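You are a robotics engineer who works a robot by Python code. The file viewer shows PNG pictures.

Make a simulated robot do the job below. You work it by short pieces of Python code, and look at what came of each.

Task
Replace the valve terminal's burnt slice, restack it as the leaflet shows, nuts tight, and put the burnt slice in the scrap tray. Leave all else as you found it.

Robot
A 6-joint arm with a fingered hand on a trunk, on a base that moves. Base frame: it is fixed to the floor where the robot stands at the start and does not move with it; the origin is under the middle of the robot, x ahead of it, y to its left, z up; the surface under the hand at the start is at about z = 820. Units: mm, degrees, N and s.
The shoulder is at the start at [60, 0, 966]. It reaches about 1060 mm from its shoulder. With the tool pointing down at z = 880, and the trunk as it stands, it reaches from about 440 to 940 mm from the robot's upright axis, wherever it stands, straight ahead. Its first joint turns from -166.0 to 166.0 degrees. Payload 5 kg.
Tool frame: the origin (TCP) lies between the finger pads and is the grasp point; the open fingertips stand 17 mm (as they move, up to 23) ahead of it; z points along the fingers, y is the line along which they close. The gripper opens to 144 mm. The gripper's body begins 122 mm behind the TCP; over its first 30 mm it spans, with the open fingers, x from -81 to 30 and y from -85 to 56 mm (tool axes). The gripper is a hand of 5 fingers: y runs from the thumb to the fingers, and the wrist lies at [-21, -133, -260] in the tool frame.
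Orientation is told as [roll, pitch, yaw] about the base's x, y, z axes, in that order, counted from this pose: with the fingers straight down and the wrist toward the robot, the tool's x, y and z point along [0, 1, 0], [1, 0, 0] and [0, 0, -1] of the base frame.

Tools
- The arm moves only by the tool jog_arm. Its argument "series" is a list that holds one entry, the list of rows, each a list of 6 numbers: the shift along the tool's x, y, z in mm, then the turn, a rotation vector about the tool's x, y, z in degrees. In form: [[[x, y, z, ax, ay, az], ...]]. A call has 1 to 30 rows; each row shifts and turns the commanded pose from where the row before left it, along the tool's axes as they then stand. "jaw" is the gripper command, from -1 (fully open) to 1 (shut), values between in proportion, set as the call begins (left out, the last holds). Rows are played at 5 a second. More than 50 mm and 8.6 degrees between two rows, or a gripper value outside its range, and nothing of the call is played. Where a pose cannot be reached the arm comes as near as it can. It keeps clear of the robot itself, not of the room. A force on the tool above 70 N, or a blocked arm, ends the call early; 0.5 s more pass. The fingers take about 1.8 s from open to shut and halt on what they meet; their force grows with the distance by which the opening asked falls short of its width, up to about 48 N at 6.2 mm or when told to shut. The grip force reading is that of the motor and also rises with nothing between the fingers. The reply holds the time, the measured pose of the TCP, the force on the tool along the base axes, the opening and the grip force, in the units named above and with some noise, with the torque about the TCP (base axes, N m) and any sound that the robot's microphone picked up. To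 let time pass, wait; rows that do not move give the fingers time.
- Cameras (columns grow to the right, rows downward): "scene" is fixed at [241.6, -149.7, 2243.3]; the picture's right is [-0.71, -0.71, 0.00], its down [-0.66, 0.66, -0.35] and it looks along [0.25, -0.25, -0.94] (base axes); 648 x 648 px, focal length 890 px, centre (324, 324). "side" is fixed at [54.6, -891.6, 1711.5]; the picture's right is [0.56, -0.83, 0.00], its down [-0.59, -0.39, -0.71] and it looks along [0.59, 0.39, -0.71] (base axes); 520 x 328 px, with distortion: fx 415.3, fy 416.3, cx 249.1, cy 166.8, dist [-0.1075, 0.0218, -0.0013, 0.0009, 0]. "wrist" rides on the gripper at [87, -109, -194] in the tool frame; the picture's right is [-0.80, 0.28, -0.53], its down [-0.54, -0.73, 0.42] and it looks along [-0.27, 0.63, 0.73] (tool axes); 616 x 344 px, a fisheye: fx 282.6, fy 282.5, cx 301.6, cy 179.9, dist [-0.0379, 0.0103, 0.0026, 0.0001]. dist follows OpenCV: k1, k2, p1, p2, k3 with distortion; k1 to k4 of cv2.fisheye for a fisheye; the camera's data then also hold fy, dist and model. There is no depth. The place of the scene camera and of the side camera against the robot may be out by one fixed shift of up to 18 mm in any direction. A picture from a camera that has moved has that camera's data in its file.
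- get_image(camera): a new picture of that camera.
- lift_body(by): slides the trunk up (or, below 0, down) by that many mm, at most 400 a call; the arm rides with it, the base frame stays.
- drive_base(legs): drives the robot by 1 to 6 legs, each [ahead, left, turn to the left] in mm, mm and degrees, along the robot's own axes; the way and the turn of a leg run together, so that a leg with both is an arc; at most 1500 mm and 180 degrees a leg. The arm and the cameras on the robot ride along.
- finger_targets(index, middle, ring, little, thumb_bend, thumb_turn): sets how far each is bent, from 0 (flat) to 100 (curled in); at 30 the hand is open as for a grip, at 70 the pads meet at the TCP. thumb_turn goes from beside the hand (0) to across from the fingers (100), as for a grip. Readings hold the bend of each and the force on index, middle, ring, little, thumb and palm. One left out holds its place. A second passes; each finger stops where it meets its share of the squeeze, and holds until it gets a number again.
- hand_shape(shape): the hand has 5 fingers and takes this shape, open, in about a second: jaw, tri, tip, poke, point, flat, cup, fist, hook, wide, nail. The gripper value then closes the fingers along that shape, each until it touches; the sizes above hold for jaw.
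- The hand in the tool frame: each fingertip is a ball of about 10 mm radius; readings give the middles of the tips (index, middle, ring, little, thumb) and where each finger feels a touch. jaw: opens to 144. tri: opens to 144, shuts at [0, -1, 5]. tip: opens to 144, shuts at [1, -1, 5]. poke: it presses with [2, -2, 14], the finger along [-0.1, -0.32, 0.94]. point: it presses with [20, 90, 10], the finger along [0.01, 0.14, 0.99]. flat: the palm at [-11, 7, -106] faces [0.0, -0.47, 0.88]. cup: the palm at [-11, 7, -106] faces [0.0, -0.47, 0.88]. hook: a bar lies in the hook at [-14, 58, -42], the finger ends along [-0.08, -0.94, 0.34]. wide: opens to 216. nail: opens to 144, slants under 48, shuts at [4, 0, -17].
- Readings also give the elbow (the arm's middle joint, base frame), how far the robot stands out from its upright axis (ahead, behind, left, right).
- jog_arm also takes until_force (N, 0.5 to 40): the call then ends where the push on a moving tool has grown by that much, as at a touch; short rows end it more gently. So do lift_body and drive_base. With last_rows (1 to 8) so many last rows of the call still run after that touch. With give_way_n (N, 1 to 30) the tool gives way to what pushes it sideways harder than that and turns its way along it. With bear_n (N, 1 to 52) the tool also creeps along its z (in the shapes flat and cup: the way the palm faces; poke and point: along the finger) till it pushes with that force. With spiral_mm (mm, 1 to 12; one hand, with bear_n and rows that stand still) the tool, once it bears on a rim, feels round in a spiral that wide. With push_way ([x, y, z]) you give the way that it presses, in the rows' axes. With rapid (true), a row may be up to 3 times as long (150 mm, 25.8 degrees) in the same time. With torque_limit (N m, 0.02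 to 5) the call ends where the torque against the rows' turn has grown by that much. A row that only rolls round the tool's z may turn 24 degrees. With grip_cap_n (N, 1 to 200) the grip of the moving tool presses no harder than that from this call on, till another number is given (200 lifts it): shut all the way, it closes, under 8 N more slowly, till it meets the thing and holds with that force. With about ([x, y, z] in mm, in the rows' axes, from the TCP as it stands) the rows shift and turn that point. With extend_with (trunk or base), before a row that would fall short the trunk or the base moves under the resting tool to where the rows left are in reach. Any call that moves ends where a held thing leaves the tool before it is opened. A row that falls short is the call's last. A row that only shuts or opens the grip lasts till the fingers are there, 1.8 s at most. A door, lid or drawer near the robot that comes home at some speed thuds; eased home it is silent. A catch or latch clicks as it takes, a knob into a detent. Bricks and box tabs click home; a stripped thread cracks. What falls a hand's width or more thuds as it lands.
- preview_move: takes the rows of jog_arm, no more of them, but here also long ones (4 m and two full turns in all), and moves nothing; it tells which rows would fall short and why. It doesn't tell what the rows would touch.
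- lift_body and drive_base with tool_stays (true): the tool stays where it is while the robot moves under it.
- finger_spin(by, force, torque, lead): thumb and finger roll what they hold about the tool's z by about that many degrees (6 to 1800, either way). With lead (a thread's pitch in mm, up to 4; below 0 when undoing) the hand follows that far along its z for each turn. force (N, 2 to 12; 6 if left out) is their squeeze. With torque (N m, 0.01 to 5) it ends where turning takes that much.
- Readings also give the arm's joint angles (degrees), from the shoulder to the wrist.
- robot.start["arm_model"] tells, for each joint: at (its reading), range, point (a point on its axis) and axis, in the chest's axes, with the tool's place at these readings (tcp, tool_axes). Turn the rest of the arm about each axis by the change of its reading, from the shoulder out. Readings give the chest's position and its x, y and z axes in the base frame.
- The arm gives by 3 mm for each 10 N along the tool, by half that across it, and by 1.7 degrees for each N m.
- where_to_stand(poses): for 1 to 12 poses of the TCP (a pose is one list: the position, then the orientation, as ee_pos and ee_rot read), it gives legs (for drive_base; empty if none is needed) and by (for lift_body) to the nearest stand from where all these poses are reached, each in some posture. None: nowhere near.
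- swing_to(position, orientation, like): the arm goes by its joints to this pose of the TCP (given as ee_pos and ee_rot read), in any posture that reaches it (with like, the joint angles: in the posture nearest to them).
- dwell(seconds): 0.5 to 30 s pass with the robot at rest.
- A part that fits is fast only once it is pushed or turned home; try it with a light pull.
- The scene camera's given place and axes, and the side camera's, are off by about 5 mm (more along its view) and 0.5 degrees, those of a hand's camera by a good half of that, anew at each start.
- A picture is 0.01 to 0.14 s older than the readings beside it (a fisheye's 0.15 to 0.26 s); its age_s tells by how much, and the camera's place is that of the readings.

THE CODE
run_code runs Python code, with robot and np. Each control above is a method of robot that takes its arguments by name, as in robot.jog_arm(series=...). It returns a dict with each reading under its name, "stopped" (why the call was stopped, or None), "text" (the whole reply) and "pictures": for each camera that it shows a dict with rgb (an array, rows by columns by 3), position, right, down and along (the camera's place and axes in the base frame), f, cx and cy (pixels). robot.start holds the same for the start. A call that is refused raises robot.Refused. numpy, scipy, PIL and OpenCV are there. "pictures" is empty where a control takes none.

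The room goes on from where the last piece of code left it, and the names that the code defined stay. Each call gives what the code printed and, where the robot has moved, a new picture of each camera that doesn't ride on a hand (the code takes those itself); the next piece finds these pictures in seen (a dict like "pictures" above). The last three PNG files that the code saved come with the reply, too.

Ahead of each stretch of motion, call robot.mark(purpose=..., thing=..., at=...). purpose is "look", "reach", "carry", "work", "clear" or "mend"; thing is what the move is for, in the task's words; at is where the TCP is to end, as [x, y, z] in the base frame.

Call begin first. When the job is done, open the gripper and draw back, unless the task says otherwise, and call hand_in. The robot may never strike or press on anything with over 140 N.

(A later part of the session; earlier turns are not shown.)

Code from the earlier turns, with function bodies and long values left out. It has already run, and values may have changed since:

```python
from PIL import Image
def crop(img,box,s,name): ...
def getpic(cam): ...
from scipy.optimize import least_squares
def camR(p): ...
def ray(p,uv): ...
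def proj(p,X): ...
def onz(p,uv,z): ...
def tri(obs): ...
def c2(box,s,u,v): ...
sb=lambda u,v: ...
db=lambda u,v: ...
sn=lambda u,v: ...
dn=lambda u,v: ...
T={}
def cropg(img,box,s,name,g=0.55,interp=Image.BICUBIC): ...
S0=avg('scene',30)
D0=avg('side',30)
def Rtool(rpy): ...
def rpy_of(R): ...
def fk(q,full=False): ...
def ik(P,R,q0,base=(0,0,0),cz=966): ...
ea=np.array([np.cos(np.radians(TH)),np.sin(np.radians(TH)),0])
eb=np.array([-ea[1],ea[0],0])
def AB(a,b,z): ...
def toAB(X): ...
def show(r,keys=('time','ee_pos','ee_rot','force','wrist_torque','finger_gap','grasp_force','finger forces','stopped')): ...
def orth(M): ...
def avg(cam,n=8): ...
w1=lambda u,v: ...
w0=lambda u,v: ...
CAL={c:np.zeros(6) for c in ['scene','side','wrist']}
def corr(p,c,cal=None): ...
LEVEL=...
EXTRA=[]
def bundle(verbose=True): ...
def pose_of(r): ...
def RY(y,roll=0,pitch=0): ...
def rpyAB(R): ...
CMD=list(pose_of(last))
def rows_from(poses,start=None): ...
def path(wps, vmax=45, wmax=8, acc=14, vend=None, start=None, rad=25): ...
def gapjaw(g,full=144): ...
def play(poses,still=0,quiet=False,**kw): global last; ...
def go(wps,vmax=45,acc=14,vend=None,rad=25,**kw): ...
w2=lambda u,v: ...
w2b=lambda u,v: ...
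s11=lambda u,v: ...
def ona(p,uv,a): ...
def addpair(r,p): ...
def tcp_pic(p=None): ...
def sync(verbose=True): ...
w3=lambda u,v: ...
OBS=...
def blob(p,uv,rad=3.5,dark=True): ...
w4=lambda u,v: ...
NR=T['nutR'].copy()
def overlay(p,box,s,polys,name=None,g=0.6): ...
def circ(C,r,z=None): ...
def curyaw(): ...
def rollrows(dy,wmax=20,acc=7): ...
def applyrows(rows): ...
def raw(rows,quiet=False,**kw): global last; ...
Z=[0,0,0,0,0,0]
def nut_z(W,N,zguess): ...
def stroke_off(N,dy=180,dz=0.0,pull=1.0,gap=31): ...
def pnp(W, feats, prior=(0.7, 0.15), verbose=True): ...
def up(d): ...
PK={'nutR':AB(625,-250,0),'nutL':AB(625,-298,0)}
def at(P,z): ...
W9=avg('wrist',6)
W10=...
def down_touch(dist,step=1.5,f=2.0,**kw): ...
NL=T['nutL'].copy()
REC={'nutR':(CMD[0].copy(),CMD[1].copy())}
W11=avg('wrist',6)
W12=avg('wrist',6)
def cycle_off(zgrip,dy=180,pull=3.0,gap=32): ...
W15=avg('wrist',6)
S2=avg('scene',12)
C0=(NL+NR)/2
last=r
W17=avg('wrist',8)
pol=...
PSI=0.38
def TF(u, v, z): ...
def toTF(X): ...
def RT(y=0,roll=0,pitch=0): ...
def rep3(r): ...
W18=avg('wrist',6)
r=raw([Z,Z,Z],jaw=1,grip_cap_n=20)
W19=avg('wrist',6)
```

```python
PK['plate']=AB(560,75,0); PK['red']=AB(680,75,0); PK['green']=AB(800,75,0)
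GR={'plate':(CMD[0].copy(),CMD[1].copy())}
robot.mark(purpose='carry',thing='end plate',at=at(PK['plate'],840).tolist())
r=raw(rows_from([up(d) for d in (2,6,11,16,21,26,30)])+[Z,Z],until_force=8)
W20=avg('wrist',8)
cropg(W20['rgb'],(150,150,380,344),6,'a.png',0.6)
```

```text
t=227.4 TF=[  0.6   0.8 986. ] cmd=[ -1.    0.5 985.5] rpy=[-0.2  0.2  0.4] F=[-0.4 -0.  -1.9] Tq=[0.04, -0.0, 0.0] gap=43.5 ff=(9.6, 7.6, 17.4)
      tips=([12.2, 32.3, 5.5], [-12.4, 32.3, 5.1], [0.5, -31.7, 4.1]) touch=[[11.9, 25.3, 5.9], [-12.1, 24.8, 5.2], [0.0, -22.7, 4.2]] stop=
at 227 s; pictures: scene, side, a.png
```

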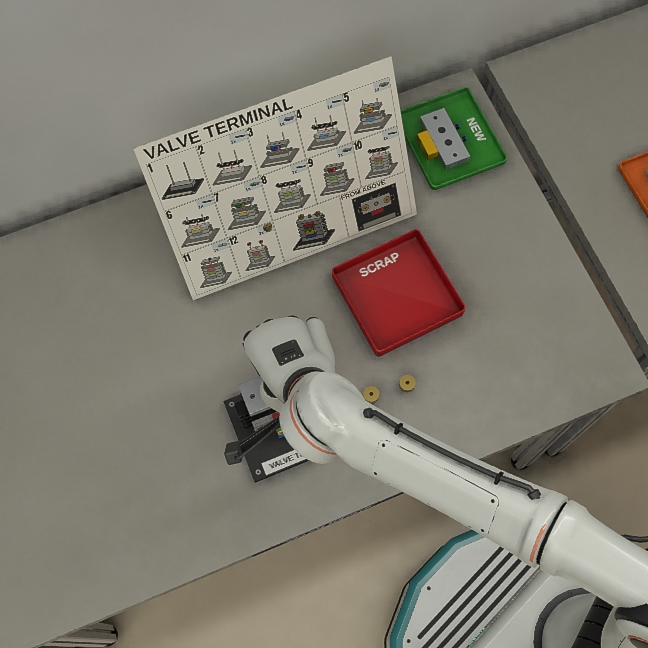

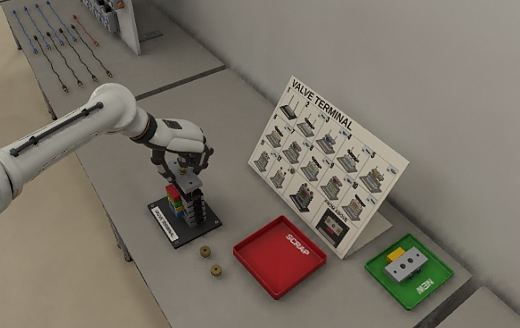

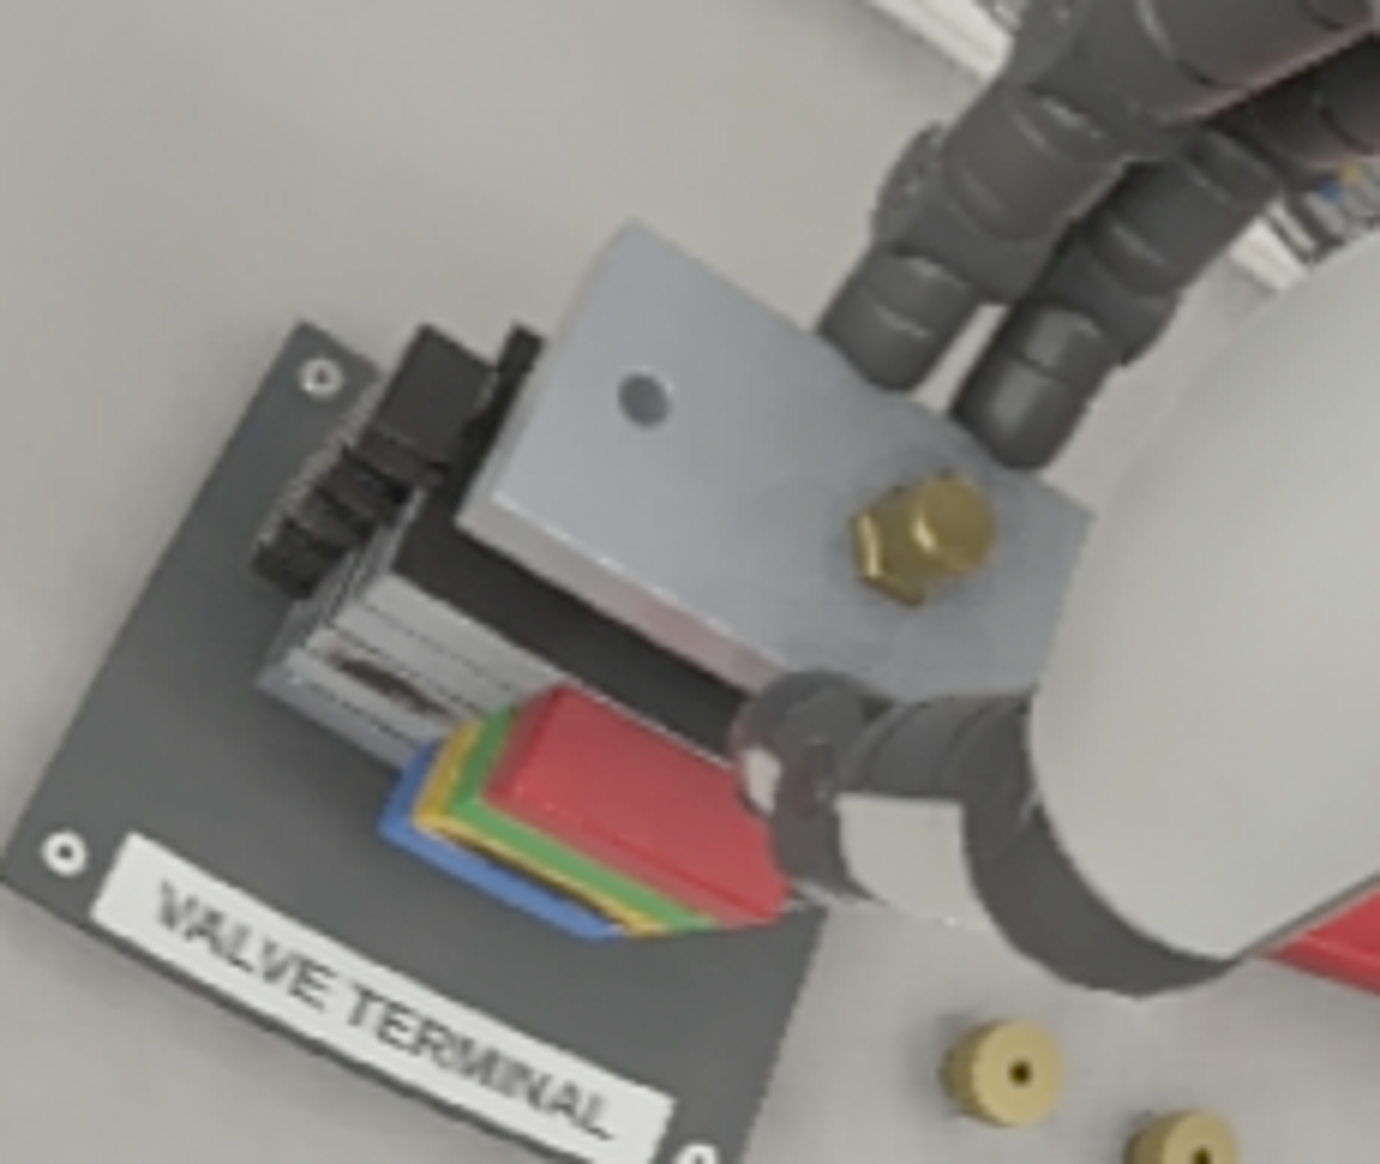

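```python
r=go([up(12),(at(PK['plate'],995),RT()),(at(PK['plate'],848),RT())],rad=45)
r=down_touch(14,step=1.6,f=2.5)
W21=avg('wrist',6); cropg(W21['rgb'],(150,150,380,344),6,'a.png',0.6)
```

```text
t=230.1 TF=[-93.1 187.2 847.6] cmd=[-93.6 184.3 848. ] rpy=[-0.2  0.3  0.4] F=[-0.4  0.  -2.2] Tq=[-0.01, -0.01, 0.0] gap=43.5 ff=(9.4, 7.6, 16.9)
      tips=([12.2, 32.3, 5.5], [-12.4, 32.3, 5.1], [0.5, -31.7, 4.1]) touch=[[12.4, 25.0, 5.8], [-11.2, 25.6, 5.7], [0.6, -22.6, 4.6]] stop= 
t=232.4 TF=[-92.5 184.9 837.6] cmd=[-92.5 184.9 837.6] rpy=[-0.2  0.2  0.4] F=[-0.4  0.2 -1.3] Tq=[-0.02, 0.01, 0.0] gap=43.5 ff=(9.6, 7.7, 17.3)
      tips=([12.2, 32.3, 5.5], [-12.4, 32.3, 5.1], [0.5, -31.7, 4.1]) touch=[[12.0, 24.8, 6.1], [-11.8, 25.4, 5.4], [-0.3, -23.5, 4.0]] stop=stopped in row 9: the force on the tool changed by as much as was aske
at 232 s; pictures: scene, side, a.png
```

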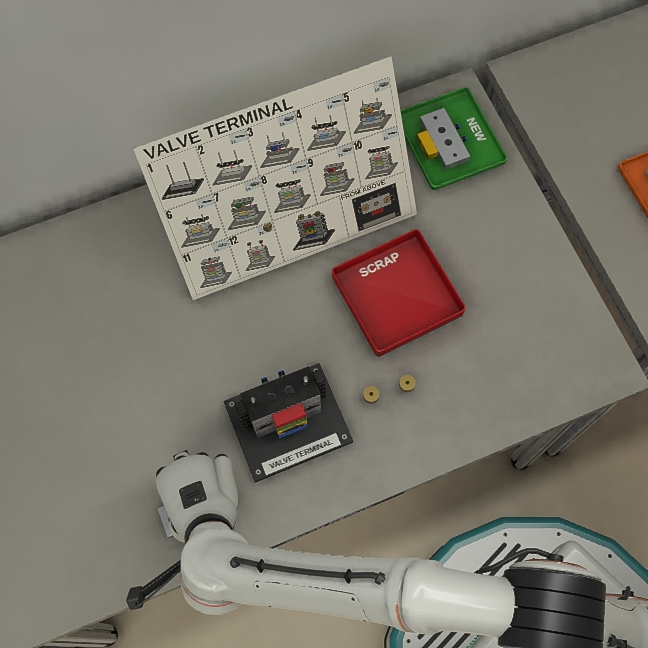

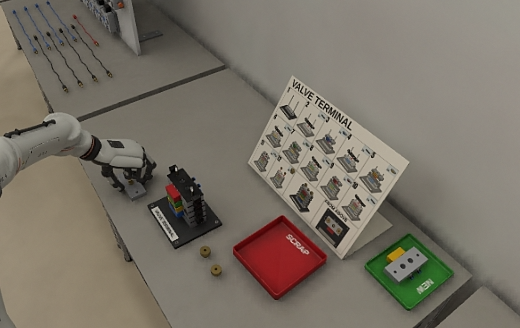

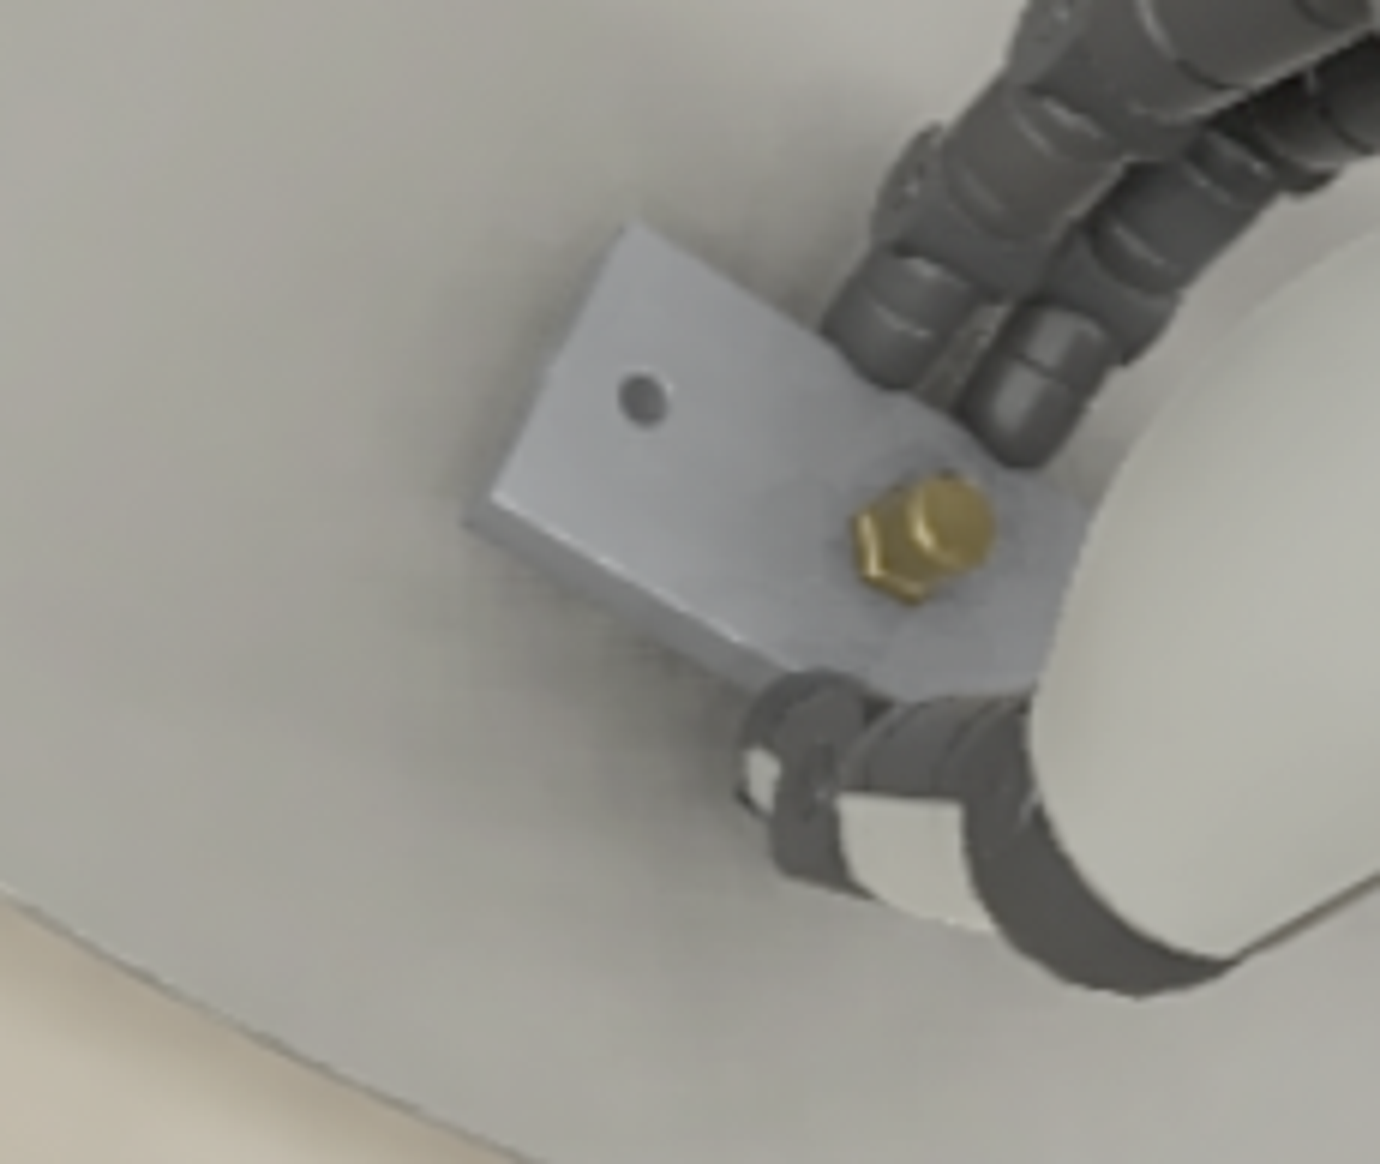

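```python
REC['plate']=(CMD[0].copy(),CMD[1].copy())
robot.mark(purpose='clear',thing='end plate',at=at(PK['plate'],900).tolist())
r=raw([Z],jaw=gapjaw(64))
W22=avg('wrist',6); S3=avg('scene',16); D3=avg('side',16)
cropg(W22['rgb'],(150,150,380,344),6,'a.png',0.6)
cropg(S3['rgb'],(225,355,345,450),11,'b.png',0.45)
cropg(D3['rgb'],(155,155,220,235),14,'c.png',0.5)
```

```text
t=234.1 TF=[-92.3 185.1 837.5] cmd=[-93.6 184.3 837.6] rpy=[-0.2  0.2  0.4] F=[-0.2 -0.   0. ] Tq=[0.0, -0.03, -0.01] gap=64.8 ff=(0.3, 0.0, 0.0)
      tips=([12.1, 42.5, 6.6], [-12.1, 41.6, 5.9], [0.3, -44.2, 4.0]) touch=[[18.6, 43.6, 17.0]] stop=
at 234 s; pictures: scene, side, a.png, b.png, c.png
```

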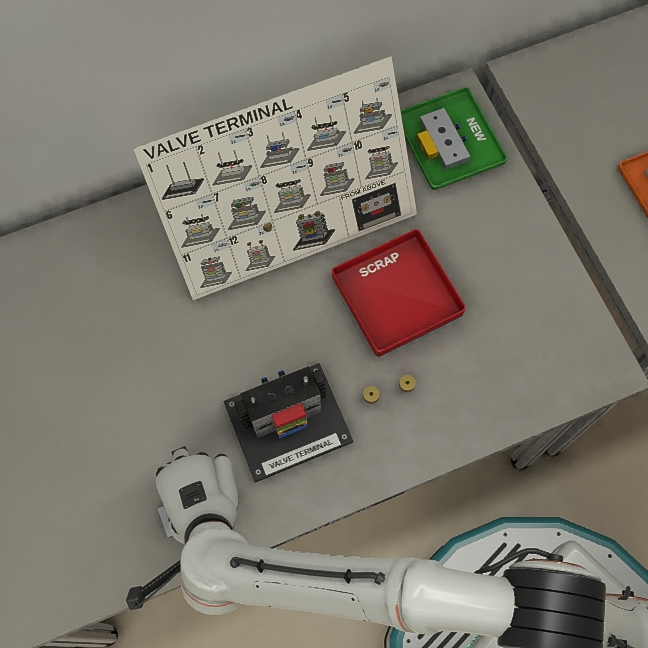

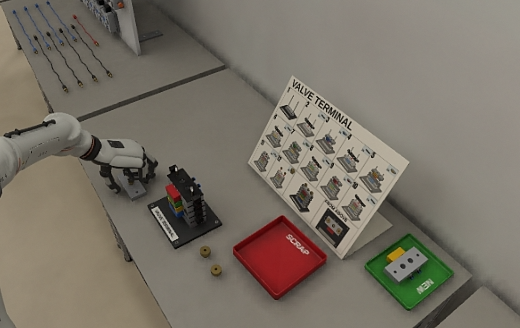

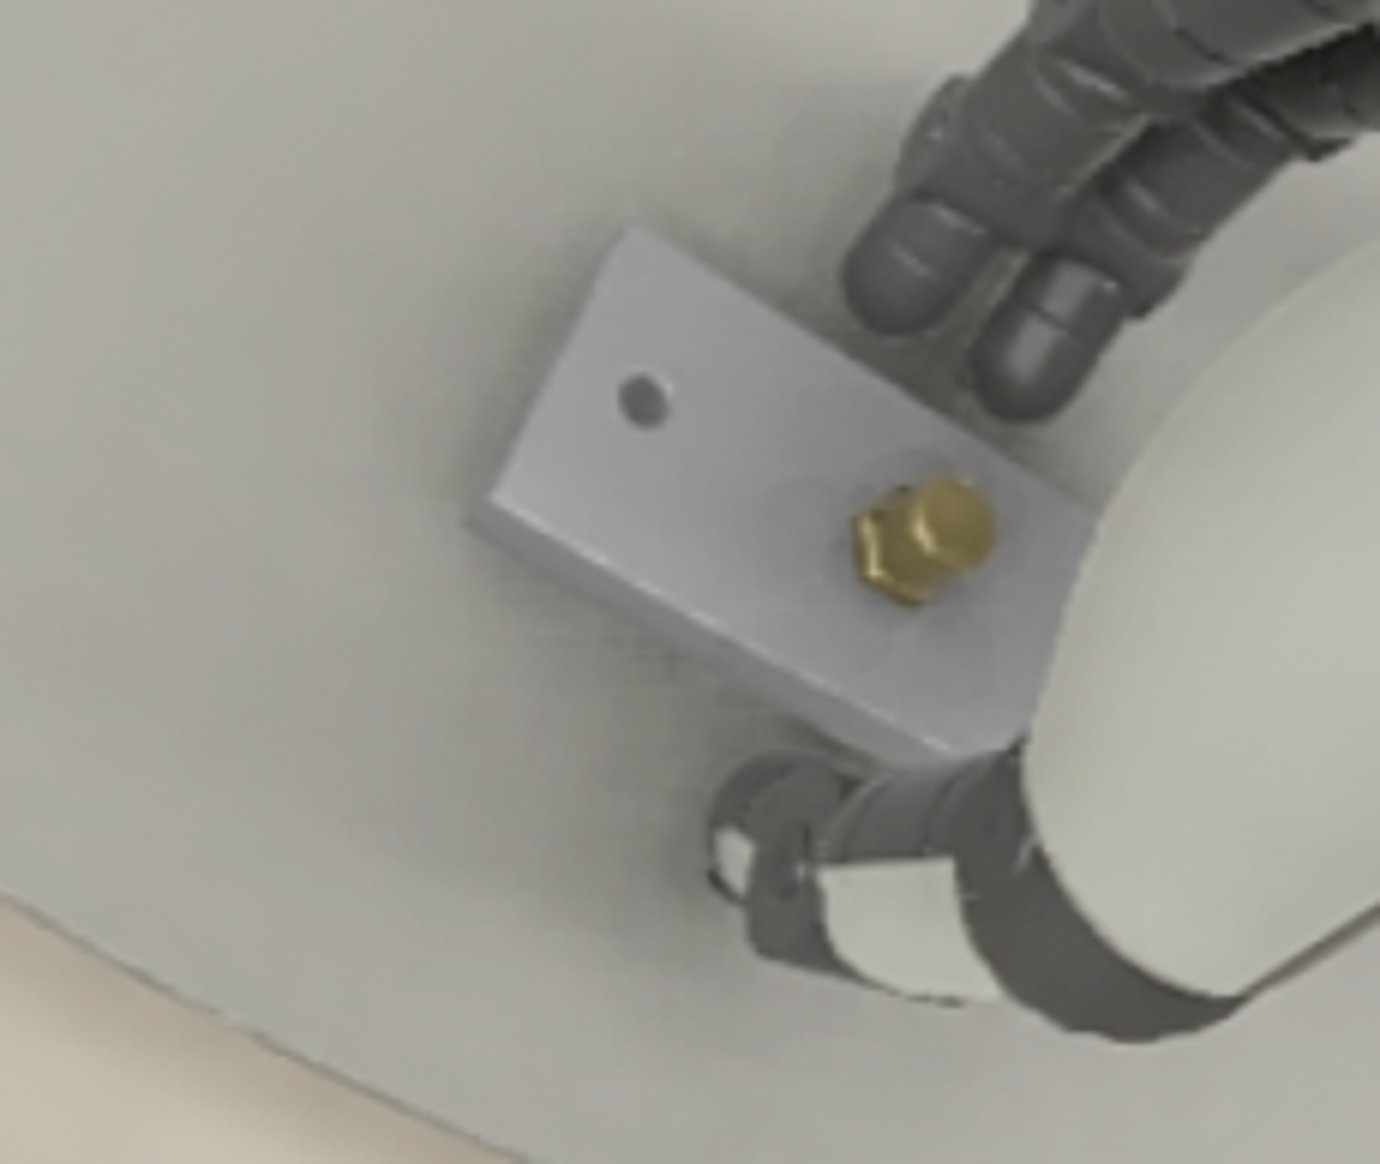

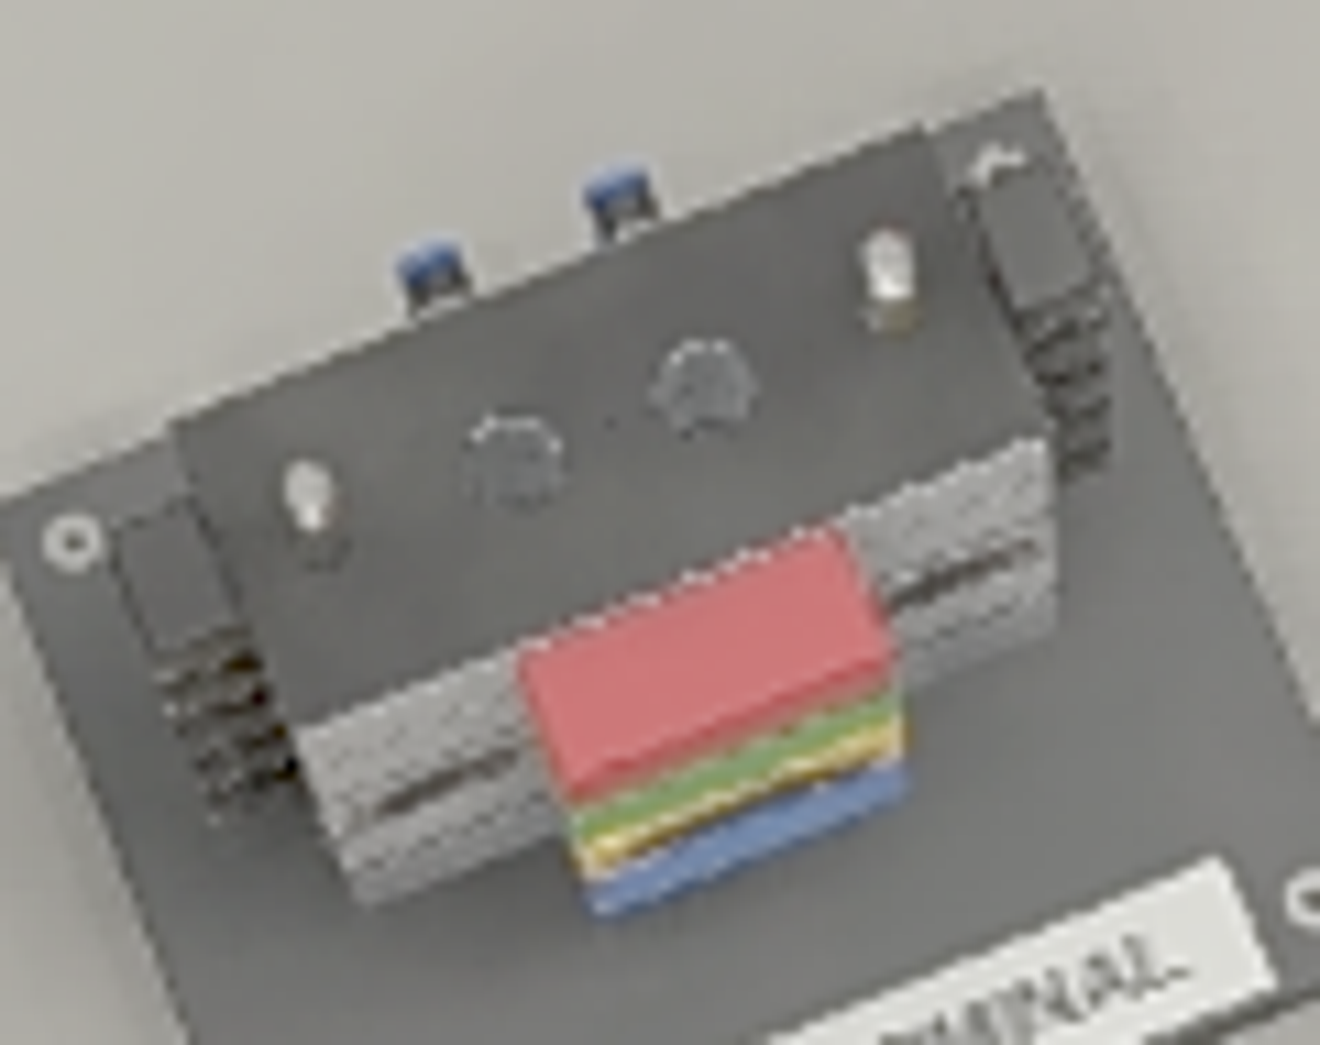

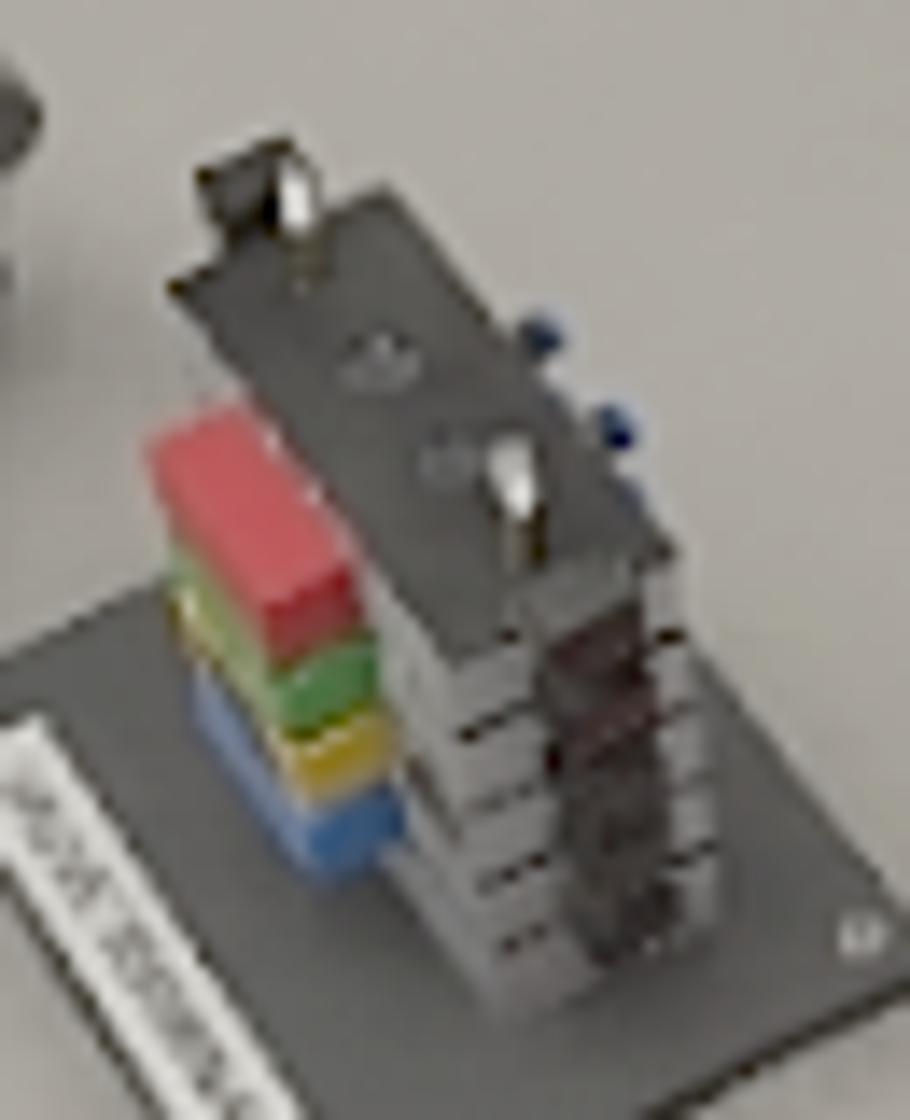

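```python
c6=lambda u,v:c2((150,150),6,u,v); c55=lambda u,v:c2((130,130),5.5,u,v); c25=lambda u,v:c2((0,0),2.5,u,v); c8=lambda u,v:c2((190,180),8,u,v)
def screw(W,uv):
    # centre of a light screw head with dark socket
    return blob(W,uv,5.0,False)
new=[(W19,'scrFL',c6(82,840)),(W19,'scrBL',c6(357,329)),(W20,'scrFL',c6(65,852)),(W20,'scrBL',c6(321,377)),(W17,'scrFL',c55(167,903)),(W17,'scrBL',c55(381,494)),
(W12,'scrBL',c55(361,786)),(W12,'scrBR',c55(641,341)),(W12,'scrFL',c55(774,1038)),(W12,'nutL',c55(857,649)),
(W9,'scrFL',c8(527,66)),(W9,'scrFR',c8(366,1043)) ,(W10,'scrFL',c25(150,388)),(W10,'scrFR',c25(492,640)),
(W19,'pnR',c6(1099,1068)),(W20,'pnR',c6(1020,1072)),(W17,'pnR',c55(1155,1166)),(W15,'pnR',c2((190,160),8,602,161))]
for W,k,uv in new:
    if k in T: print(k,np.round(np.array(uv)-proj(corr(W,'wrist'),T[k])[0],1))
```

```text
scrFL [ 0.4 -1.1]
scrFL [0.3 0.6]
scrFL [-0.7 -0.1]
scrBR [0.9 1.9]
scrFL [0.6 1.2]
nutL [0.2 2.2]
scrFL [ 1.3 -0.7]
scrFR [57.5 70.8]
scrFL [1.3 2.1]
scrFR [-0.1  1.3]
at 234 s; pictures: none, as the robot has not moved
```

```python
new=[(W,('scrBR' if (W is W9 and k=='scrFR') else k),uv) for W,k,uv in new]
for W,k,uv in new: OBS.append(('wrist',W,k,uv))
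S4=avg('scene',10); D4=avg('side',10)
OBS.append(('scene',S0,'scrBL',sb(151,414)))
OBS.append(('scene',S0,'pnR',blob(S4,(371,394),2.2))); OBS.append(('side',D0,'pnR',blob(D4,(204.5,249),1.5)))
OBS.append(('wrist',W11,'pnR',blob(W11,(300,240),4)))
for W,uvs in [(W19,dict(p2FL=(494,494),p2FLb=(461,520),p2BL=(633,217),plug2=(956,513))),(W18,{})]:
    for k,uv in uvs.items(): OBS.append(('wrist',W,k,c6(*uv)))
for k,uv in dict(p2FL=(460,657),p2FLb=(440,673),p2BL=(568,438),plug2=(808,672)).items(): OBS.append(('wrist',W17,k,c55(*uv)))
for k,uv in dict(p2FL=(305,30),p2FLb=(293,72),plug2=(540,36)).items(): OBS.append(('wrist',W10,k,c25(*uv)))
LEVEL[1].append('scrBL'); LEVEL[2]+=['p2FL','p2BL']
EXTRA.append(lambda cal,X:np.r_[(X['p2FL'][:2]-X['p2FLb'][:2])/0.2,((X['pnR'][2]-820.6)-(X['nutR'][2]-X['topFL'][2]))/0.6,(X['p2FLb'][2]-938.8)/0.8])
import inspect
def bundle(verbose=True):
    names=sorted(set(o[2] for o in OBS)); idx={n:i for i,n in enumerate(names)}
    X0=np.array([T[n] if n in T else tri([(corr(p,c),uv) for c,p,m,uv in OBS if m==n])[0] for n in names])
    groups={}
    for c,p,n,uv in OBS: groups.setdefault(id(p),[c,p,[],[]]); groups[id(p)][2].append(idx[n]); groups[id(p)][3].append(uv)
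    G=list(groups.values()); wi=[i for i,g in enumerate(G) if g[0]=='wrist']
    def unpack(x):
        cal={'scene':x[0:6],'side':x[6:12],'wrist':x[12:18]}; n=len(names)*3
        return cal,x[18:18+n].reshape(-1,3),x[18+n:].reshape(-1,6)
    def f(x,det=False):
        cal,X,J=unpack(x); r=[]
        for gi,(c,p,ii,uv) in enumerate(G):
            q=corr(p,c,cal)
            if c=='wrist': q=corr(q,'wrist',{'wrist':J[wi.index(gi)]})
            e=proj(q,X[ii])-np.array(uv); r.append((e/0.3).ravel())
            if det and np.abs(e).max()>0.8: print(c,gi,'rms',np.sqrt((e**2).mean()).round(2),[(names[i],np.round(v,1).tolist()) for i,v in zip(ii,e) if np.abs(v).max()>0.8])
        r+=[cal['scene'][:3]/11,cal['side'][:3]/11,(cal['scene'][:3]-cal['side'][:3])/8,cal['scene'][3:]/0.5,cal['side'][3:]/0.5,cal['wrist'][:3]/2.5,cal['wrist'][3:]/0.3,(J/np.array([.8,.8,.8,.15,.15,.15])).ravel()]
        for L in LEVEL:
            z=np.array([X[idx[n],2] for n in L if n in idx]); r.append((z-z.mean())/0.2)
        for fn in EXTRA: r.append(np.atleast_1d(fn(cal,{n:X[i] for n,i in idx.items()})))
        return np.concatenate(r)
    s=least_squares(f,np.r_[CAL['scene'],CAL['side'],CAL['wrist'],X0.ravel(),np.zeros(6*len(wi))],loss='soft_l1',f_scale=2,max_nfev=25)
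    cal,X,J=unpack(s.x); CAL.update(cal); C=np.linalg.pinv(s.jac.T@s.jac); sd=np.sqrt(np.diag(C))
    for n in names: T[n]=X[idx[n]]
    if verbose:
        f(s.x,True)
        for c in cal: print(c,np.round(cal[c],2).tolist())
        for n in names: print(n,toAB(T[n]),toTF(T[n]),sd[18+3*idx[n]:21+3*idx[n]])
        print(np.round(J,2).std(0).tolist())
bundle()
```

```text
wrist 2 rms 0.35 [('redFL', [-1.1, 0.3])]
wrist 4 rms 0.37 [('redFL', [0.7, -1.3])]
wrist 9 rms 8.34 [('pnR', [-28.6, -12.4])]
scene [10.17, 1.89, -3.98, -0.29, -0.39, -0.08]
side [-4.38, 1.62, 6.19, 0.35, 0.2, 0.03]
wrist [-0.2, -0.36, 1.26, 0.21, -0.12, -0.12]
nc1 [1072.2 -537.9  843.2] [ 414.6 -432.1  843.2] [2.1 2.2 2.2]
nc2 [1073.4 -585.4  843.2] [ 415.4 -479.5  843.2] [2.2 2.3 2.2]
nc3 [ 963.5 -586.5  843.2] [ 305.5 -479.9  843.2] [1.8 2.  2.2]
nc4 [ 962.8 -539.1  843.2] [ 305.2 -432.5  843.2] [1.8 1.9 2.2]
newh1 [1060.4 -561.7  843.2] [ 402.6 -455.8  843.2] [2.1 2.2 2.2]
newh2 [ 976.3 -562.3  843.2] [ 318.5 -455.8  843.2] [1.8 2.  2.2]
nutL [654.3 -65.9 974.9] [ -0.2  42.8 974.9] [0.5 0.5 0.9]
nutR [ 655.  -150.1  974.9] [ -0.1 -41.5 974.9] [0.4 0.5 0.9]
p2BL [677.6 -52.7 952.9] [ 23.2  55.8 952.9] [0.7 0.7 0.7]
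p2FL [630.4 -53.4 952.9] [-24.   55.4 952.9] [0.6 0.6 0.7]
p2FLb [630.2 -53.2 939.7] [-24.2  55.6 939.7] [0.6 0.6 0.7]
plug [ 655.  -108.   968.7] [  0.2   0.6 968.7] [0.6 0.6 1.3]
plug2 [ 654.4 -106.6  969.3] [ -0.4   2.1 969.3] [0.6 0.6 0.8]
pnR [ 625.2 -249.3  842.6] [ -30.5 -140.5  842.6] [0.6 0.6 0.7]
redFL [609.4 -83.7 935.5] [-45.2  25.2 935.5] [0.7 0.6 1.1]
redFR [ 610.9 -131.6  935.5] [-44.  -22.7 935.5] [0.6 0.6 1.1]
scrBL [697.8 -33.  832.4] [ 43.6  75.3 832.4] [0.7 0.7 0.9]
scrBR [ 699.6 -181.5  832.4] [ 44.4 -73.1 832.4] [0.6 0.6 0.9]
scrFL [577.9 -34.1 832.4] [-76.4  75.1 832.4] [0.6 0.6 0.9]
scrFR [ 578.9 -182.5  832.4] [-76.4 -73.3 832.4] [0.6 0.6 0.9]
tabLBO [663.8 -38.7 948.9] [  9.5  69.9 948.9] [0.7 0.6 1.2]
tabLFO [644.3 -38.9 948.9] [-10.1  69.8 948.9] [0.7 0.6 1.2]
tabRBO [ 664.2 -177.5  949. ] [  9. -69. 949.] [0.6 0.6 1.2]
topBL [678.2 -52.9 952.9] [ 23.8  55.5 952.9] [0.6 0.6 0.7]
topBR [ 677.9 -162.8  952.9] [ 22.8 -54.3 952.9] [0.6 0.6 0.7]
topFL [630.8 -53.8 952.9] [-23.6  55.  952.9] [0.6 0.6 0.7]
topFR [ 631.6 -163.   952.9] [-23.5 -54.2 952.9] [0.6 0.6 0.7]
y1 [1042.4 -518.7  842.3] [ 384.9 -412.6  842.3] [2.  2.  2.3]
y2 [ 993.7 -519.1  842.3] [ 336.2 -412.7  842.3] [1.9 1.9 2.3]
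[0.5692858601199791, 0.3416112188615459, 0.6925486760070033, 0.06446869796848297, 0.06170170655432454, 0.034675162060260445]
at 234 s; pictures: none, as the robot has not moved
```

```python
OBS[:]=[o for o in OBS if not(o[1] is W17 and o[2]=='pnR')]
bundle(False)
C0=AB(654.7,-108.2,0); PSI=0.45
for k in ['nutL','nutR','scrFL','scrFR','scrBL','scrBR','tabLBO','tabRBO','topFL']: print(k,toTF(T[k]))
r=go([up(45)],acc=20,vend=25,quiet=True) if False else None
robot.mark(purpose='reach',thing='top gasket',at=TF(0,-0.5,953.5).tolist())
r=go([up(70),(AB(580,50,1010),RT(25)),(TF(0,-0.5,1010),RT(88)),(TF(0,-0.5,980),RT(90))],rad=45,jaw=-1,still=2)
W23=avg('wrist',8)
def box(u0,u1,v0,v1,z): return np.array([TF(u,v,z) for u,v in [(u0,v0),(u1,v0),(u1,v1),(u0,v1),(u0,v0)]])
def dens(P,n=8): return np.concatenate([np.linspace(P[i],P[i+1],n) for i in range(len(P)-1)])
def gasketpoly(z): return [(dens(box(-24,24,-55,55,z+1.5)),(255,0,0)),(dens(box(-10,10,57,69.5,z+11)),(0,255,0)),(dens(box(-10,10,-57,-69.5,z+11)),(0,255,0))]
FIX=['scrFL','scrFR','scrBL','scrBR']
def fixpoly(): return [([T[k]],(255,0,0)) for k in FIX]+[(np.array([TF(0,v,z) for z in (930,964.5)]),(0,0,255)) for v in (42.1,-42.1)]
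overlay(corr(W23,'wrist'),(130,130,400,344),5.5,gasketpoly(938)+fixpoly(),'a.png',0.5)
```

```text
nutL [ -0.1  42.3 975.1]
nutR [ -0.  -41.9 975.1]
scrFL [-76.2  74.6 832.8]
scrFR [-76.4 -73.7 832.8]
scrBL [ 43.7  74.6 832.8]
scrBR [ 44.3 -73.6 832.8]
tabLBO [  9.6  69.3 949.2]
tabRBO [  9.  -69.4 949.3]
topFL [-23.5  54.5 953.2]
t=237.9 TF=[ -0.4  -1.5 981.1] cmd=[  0.   -0.5 980. ] rpy=[ 0.   0.1 90.1] F=[ 0.1 -0.3 -0.3] Tq=[0.01, 0.0, -0.03] gap=136.4 ff=(0.0, 0.0, 0.0)
      tips=([11.7, 79.3, 5.1], [-11.9, 81.3, 6.2], [-0.6, -83.0, 3.5]) touch=[] stop=
at 241 s; pictures: scene, side, a.png
```

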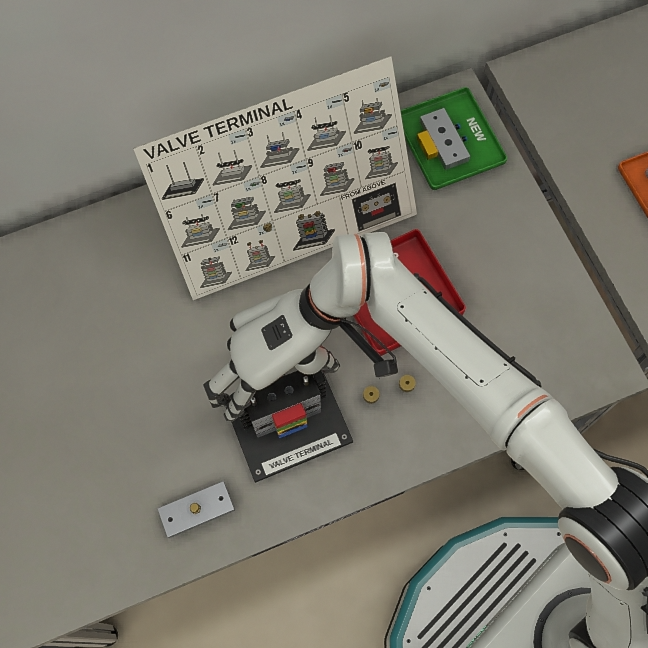

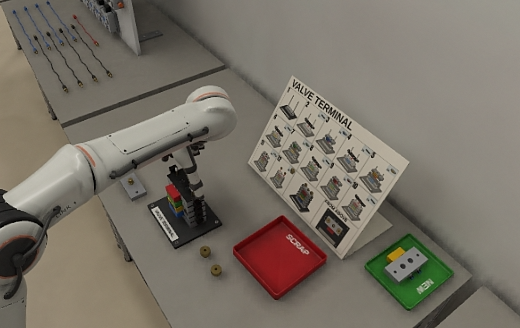

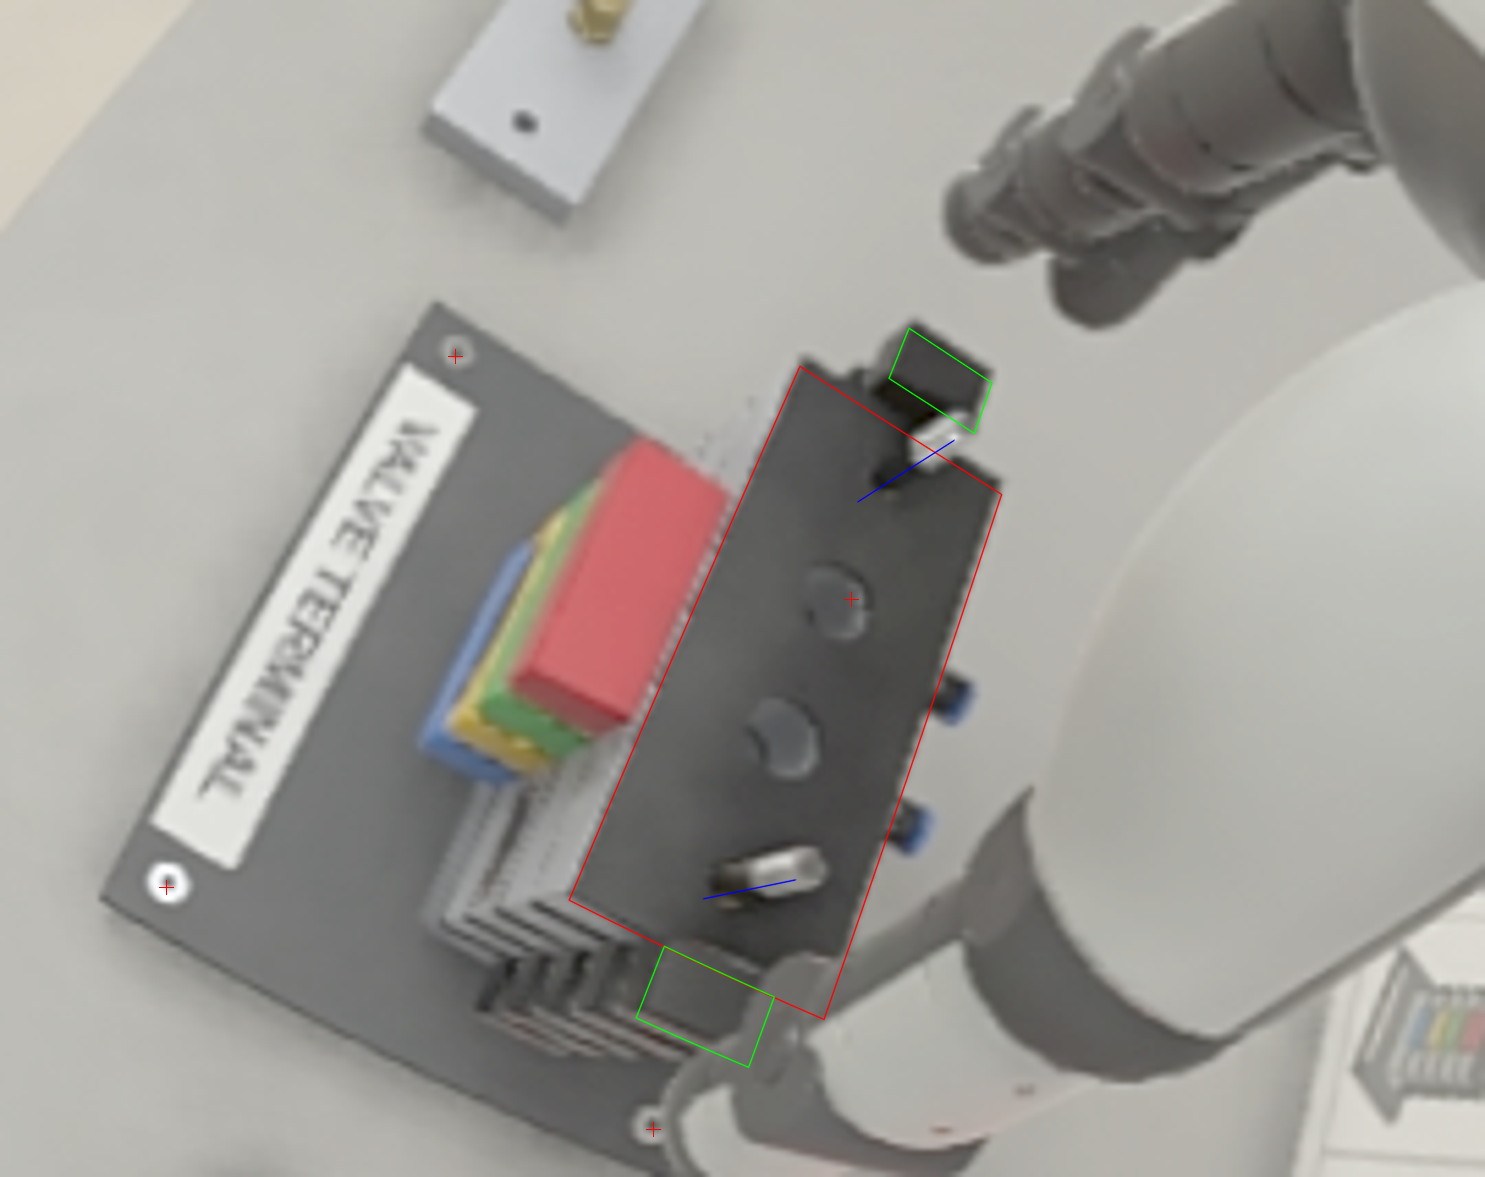

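```python
r=robot.preview_move(series=[[Z]]); print(r['text'])
k=[k for k in r if k.startswith('fingertips')][0]
print([toTF(np.array(p)) for p in r[k]])
W23=avg('wrist',10); P,R=tcp_pic(W23); print(toTF(P),rpyAB(R))
def tiles(items,half=16,s=14,name='a.png',g=0.55,cols=3):
    ims=[]
    for W,X in items:
        Wc=corr(W,'wrist'); uv=proj(Wc,X)[0]; b=(int(uv[0])-half,int(uv[1])-half,int(uv[0])+half,int(uv[1])+half)
        ims.append(overlay(Wc,b,s,[([X],(255,0,0))],None,g)); print(b[:2])
    n=len(ims); w=2*half*s; im=Image.new('RGB',(w*min(cols,n),w*((n+cols-1)//cols)))
    for i,x in enumerate(ims): im.paste(x,((i%cols)*w,(i//cols)*w))
    im.save(name)
tL,tR=TF(0,42.1,967),TF(0,-42.1,967)
tiles([(W23,tL),(W23,tR),(W17,tL),(W17,tR),(W19,tL),(W10,tR)])
```

```text
every row is in reach
fingertips at the last pose, as now bent (base frame): [[581.0, -274.0, 975.0], [604.0, -282.0, 974.0], [590.0, -375.0, 1059.0], [605.0, -384.0, 1068.0], [530.0, -429.0, 977.0]]
[array([-12.3,  79.7, 975. ]), array([ 12.,  81., 974.]), array([  34.2,  -10.3, 1059. ]), array([  51.5,  -13. , 1068. ]), array([ -0.9, -83. , 977. ])]
[  0.8   1.  980.1] [ 0.1  0.1 90.1]
(288, 192)
(259, 273)
(224, 215)
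(295, 254)
(247, 195)
(259, 38)
at 246 s; pictures: scene, side, a.png
```

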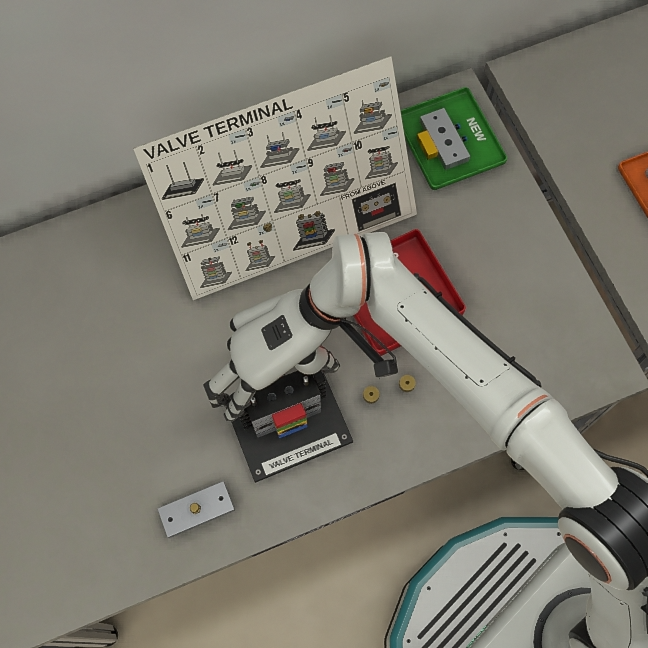

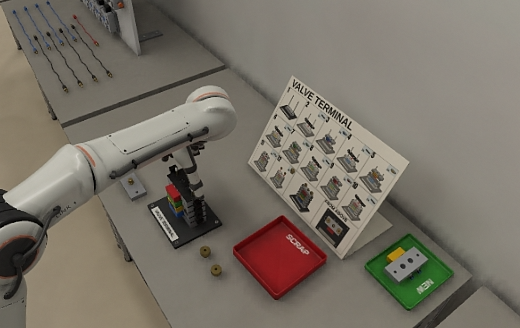

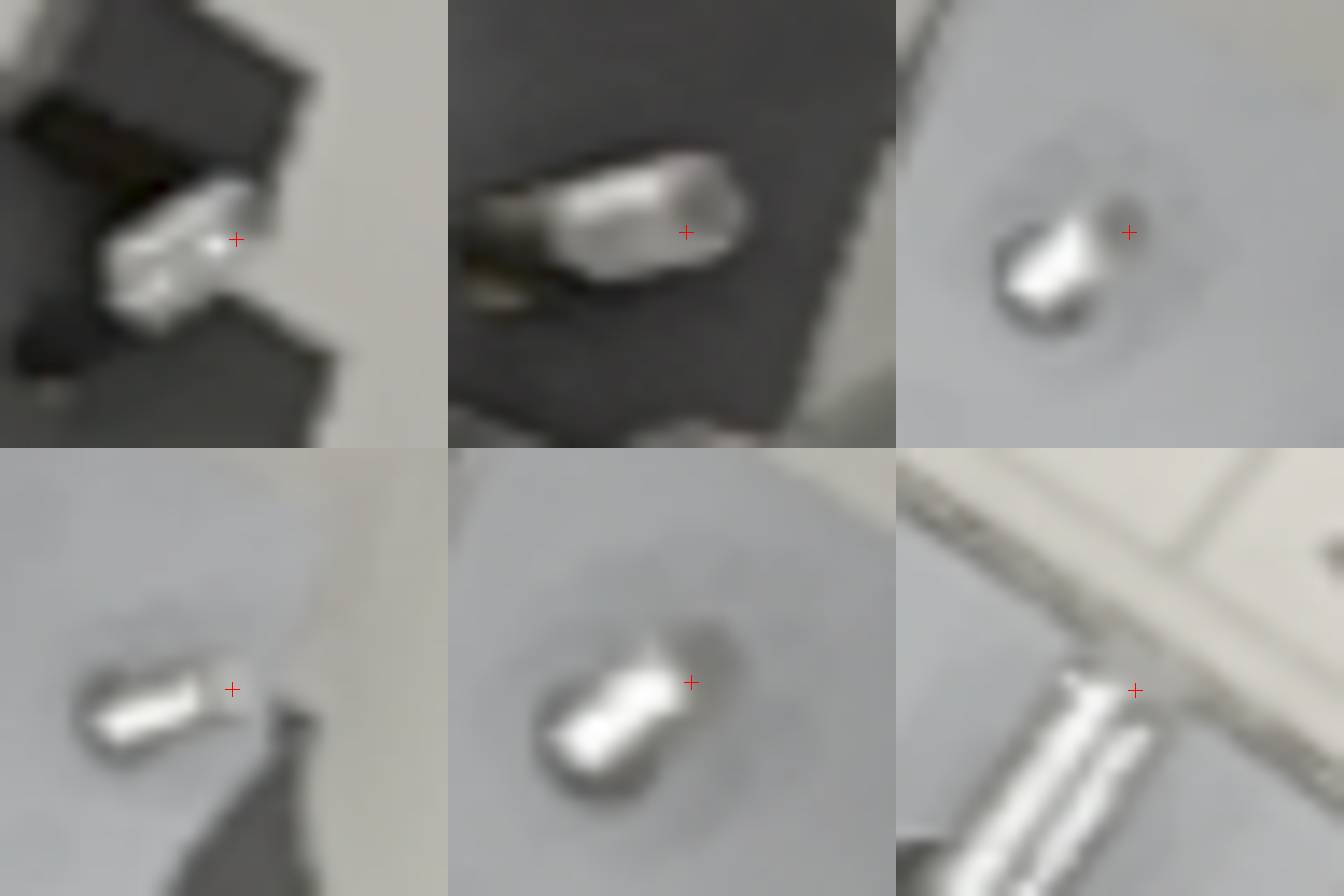

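```python
def wpic(n=8):
    W=avg('wrist',n); W['cmd']=(CMD[0].copy(),CMD[1].copy()); W['read']=pose_of(last); addpair(last,W); return W
def line_to(P,step=5,R=None):
    P0=CMD[0]; n=max(1,int(np.ceil(np.linalg.norm(P-P0)/step))); return [(P0+(P-P0)*(i+1)/n,CMD[1] if R is None else R) for i in range(n)]
W23['cmd']=(CMD[0].copy(),CMD[1].copy())
r=raw(rows_from(line_to(TF(0,-0.5,953.5),5)),until_force=3)
W24=wpic()
if not r['stopped']:
    r=raw([Z,Z,Z],jaw=1,grip_cap_n=9)
W25=wpic()
cropg(W25['rgb'],(150,130,390,344),6,'a.png',0.5)
```

```text
t=249.8 TF=[  1.2  -0.9 953.5] cmd=[  0.   -0.5 953.5] rpy=[ 0.1  0.1 90.1] F=[0.5 0.5 0. ] Tq=[0.03, 0.04, 0.0] gap=136.4 ff=(0.0, 0.1, 0.1)
      tips=([11.7, 79.3, 5.1], [-11.9, 81.3, 6.2], [-0.6, -83.0, 3.5]) touch=[] stop= 
t=254.1 TF=[ -0.5  -1.5 954.3] cmd=[  0.   -0.5 953.5] rpy=[ 0.2  0.1 90.5] F=[-2.1 -1.7  0.2] Tq=[-0.02, 0.03, 0.26] gap=131.8 ff=(3.7, 4.9, 10.1)
      tips=([13.7, 70.6, 7.9], [-11.4, 80.0, 5.7], [1.0, -77.2, 3.3]) touch=[[8.1, 70.3, 5.4], [-12.2, 71.7, 6.0], [0.3, -69.2, 5.3]] stop=
at 254 s; pictures: scene, side, a.png
```

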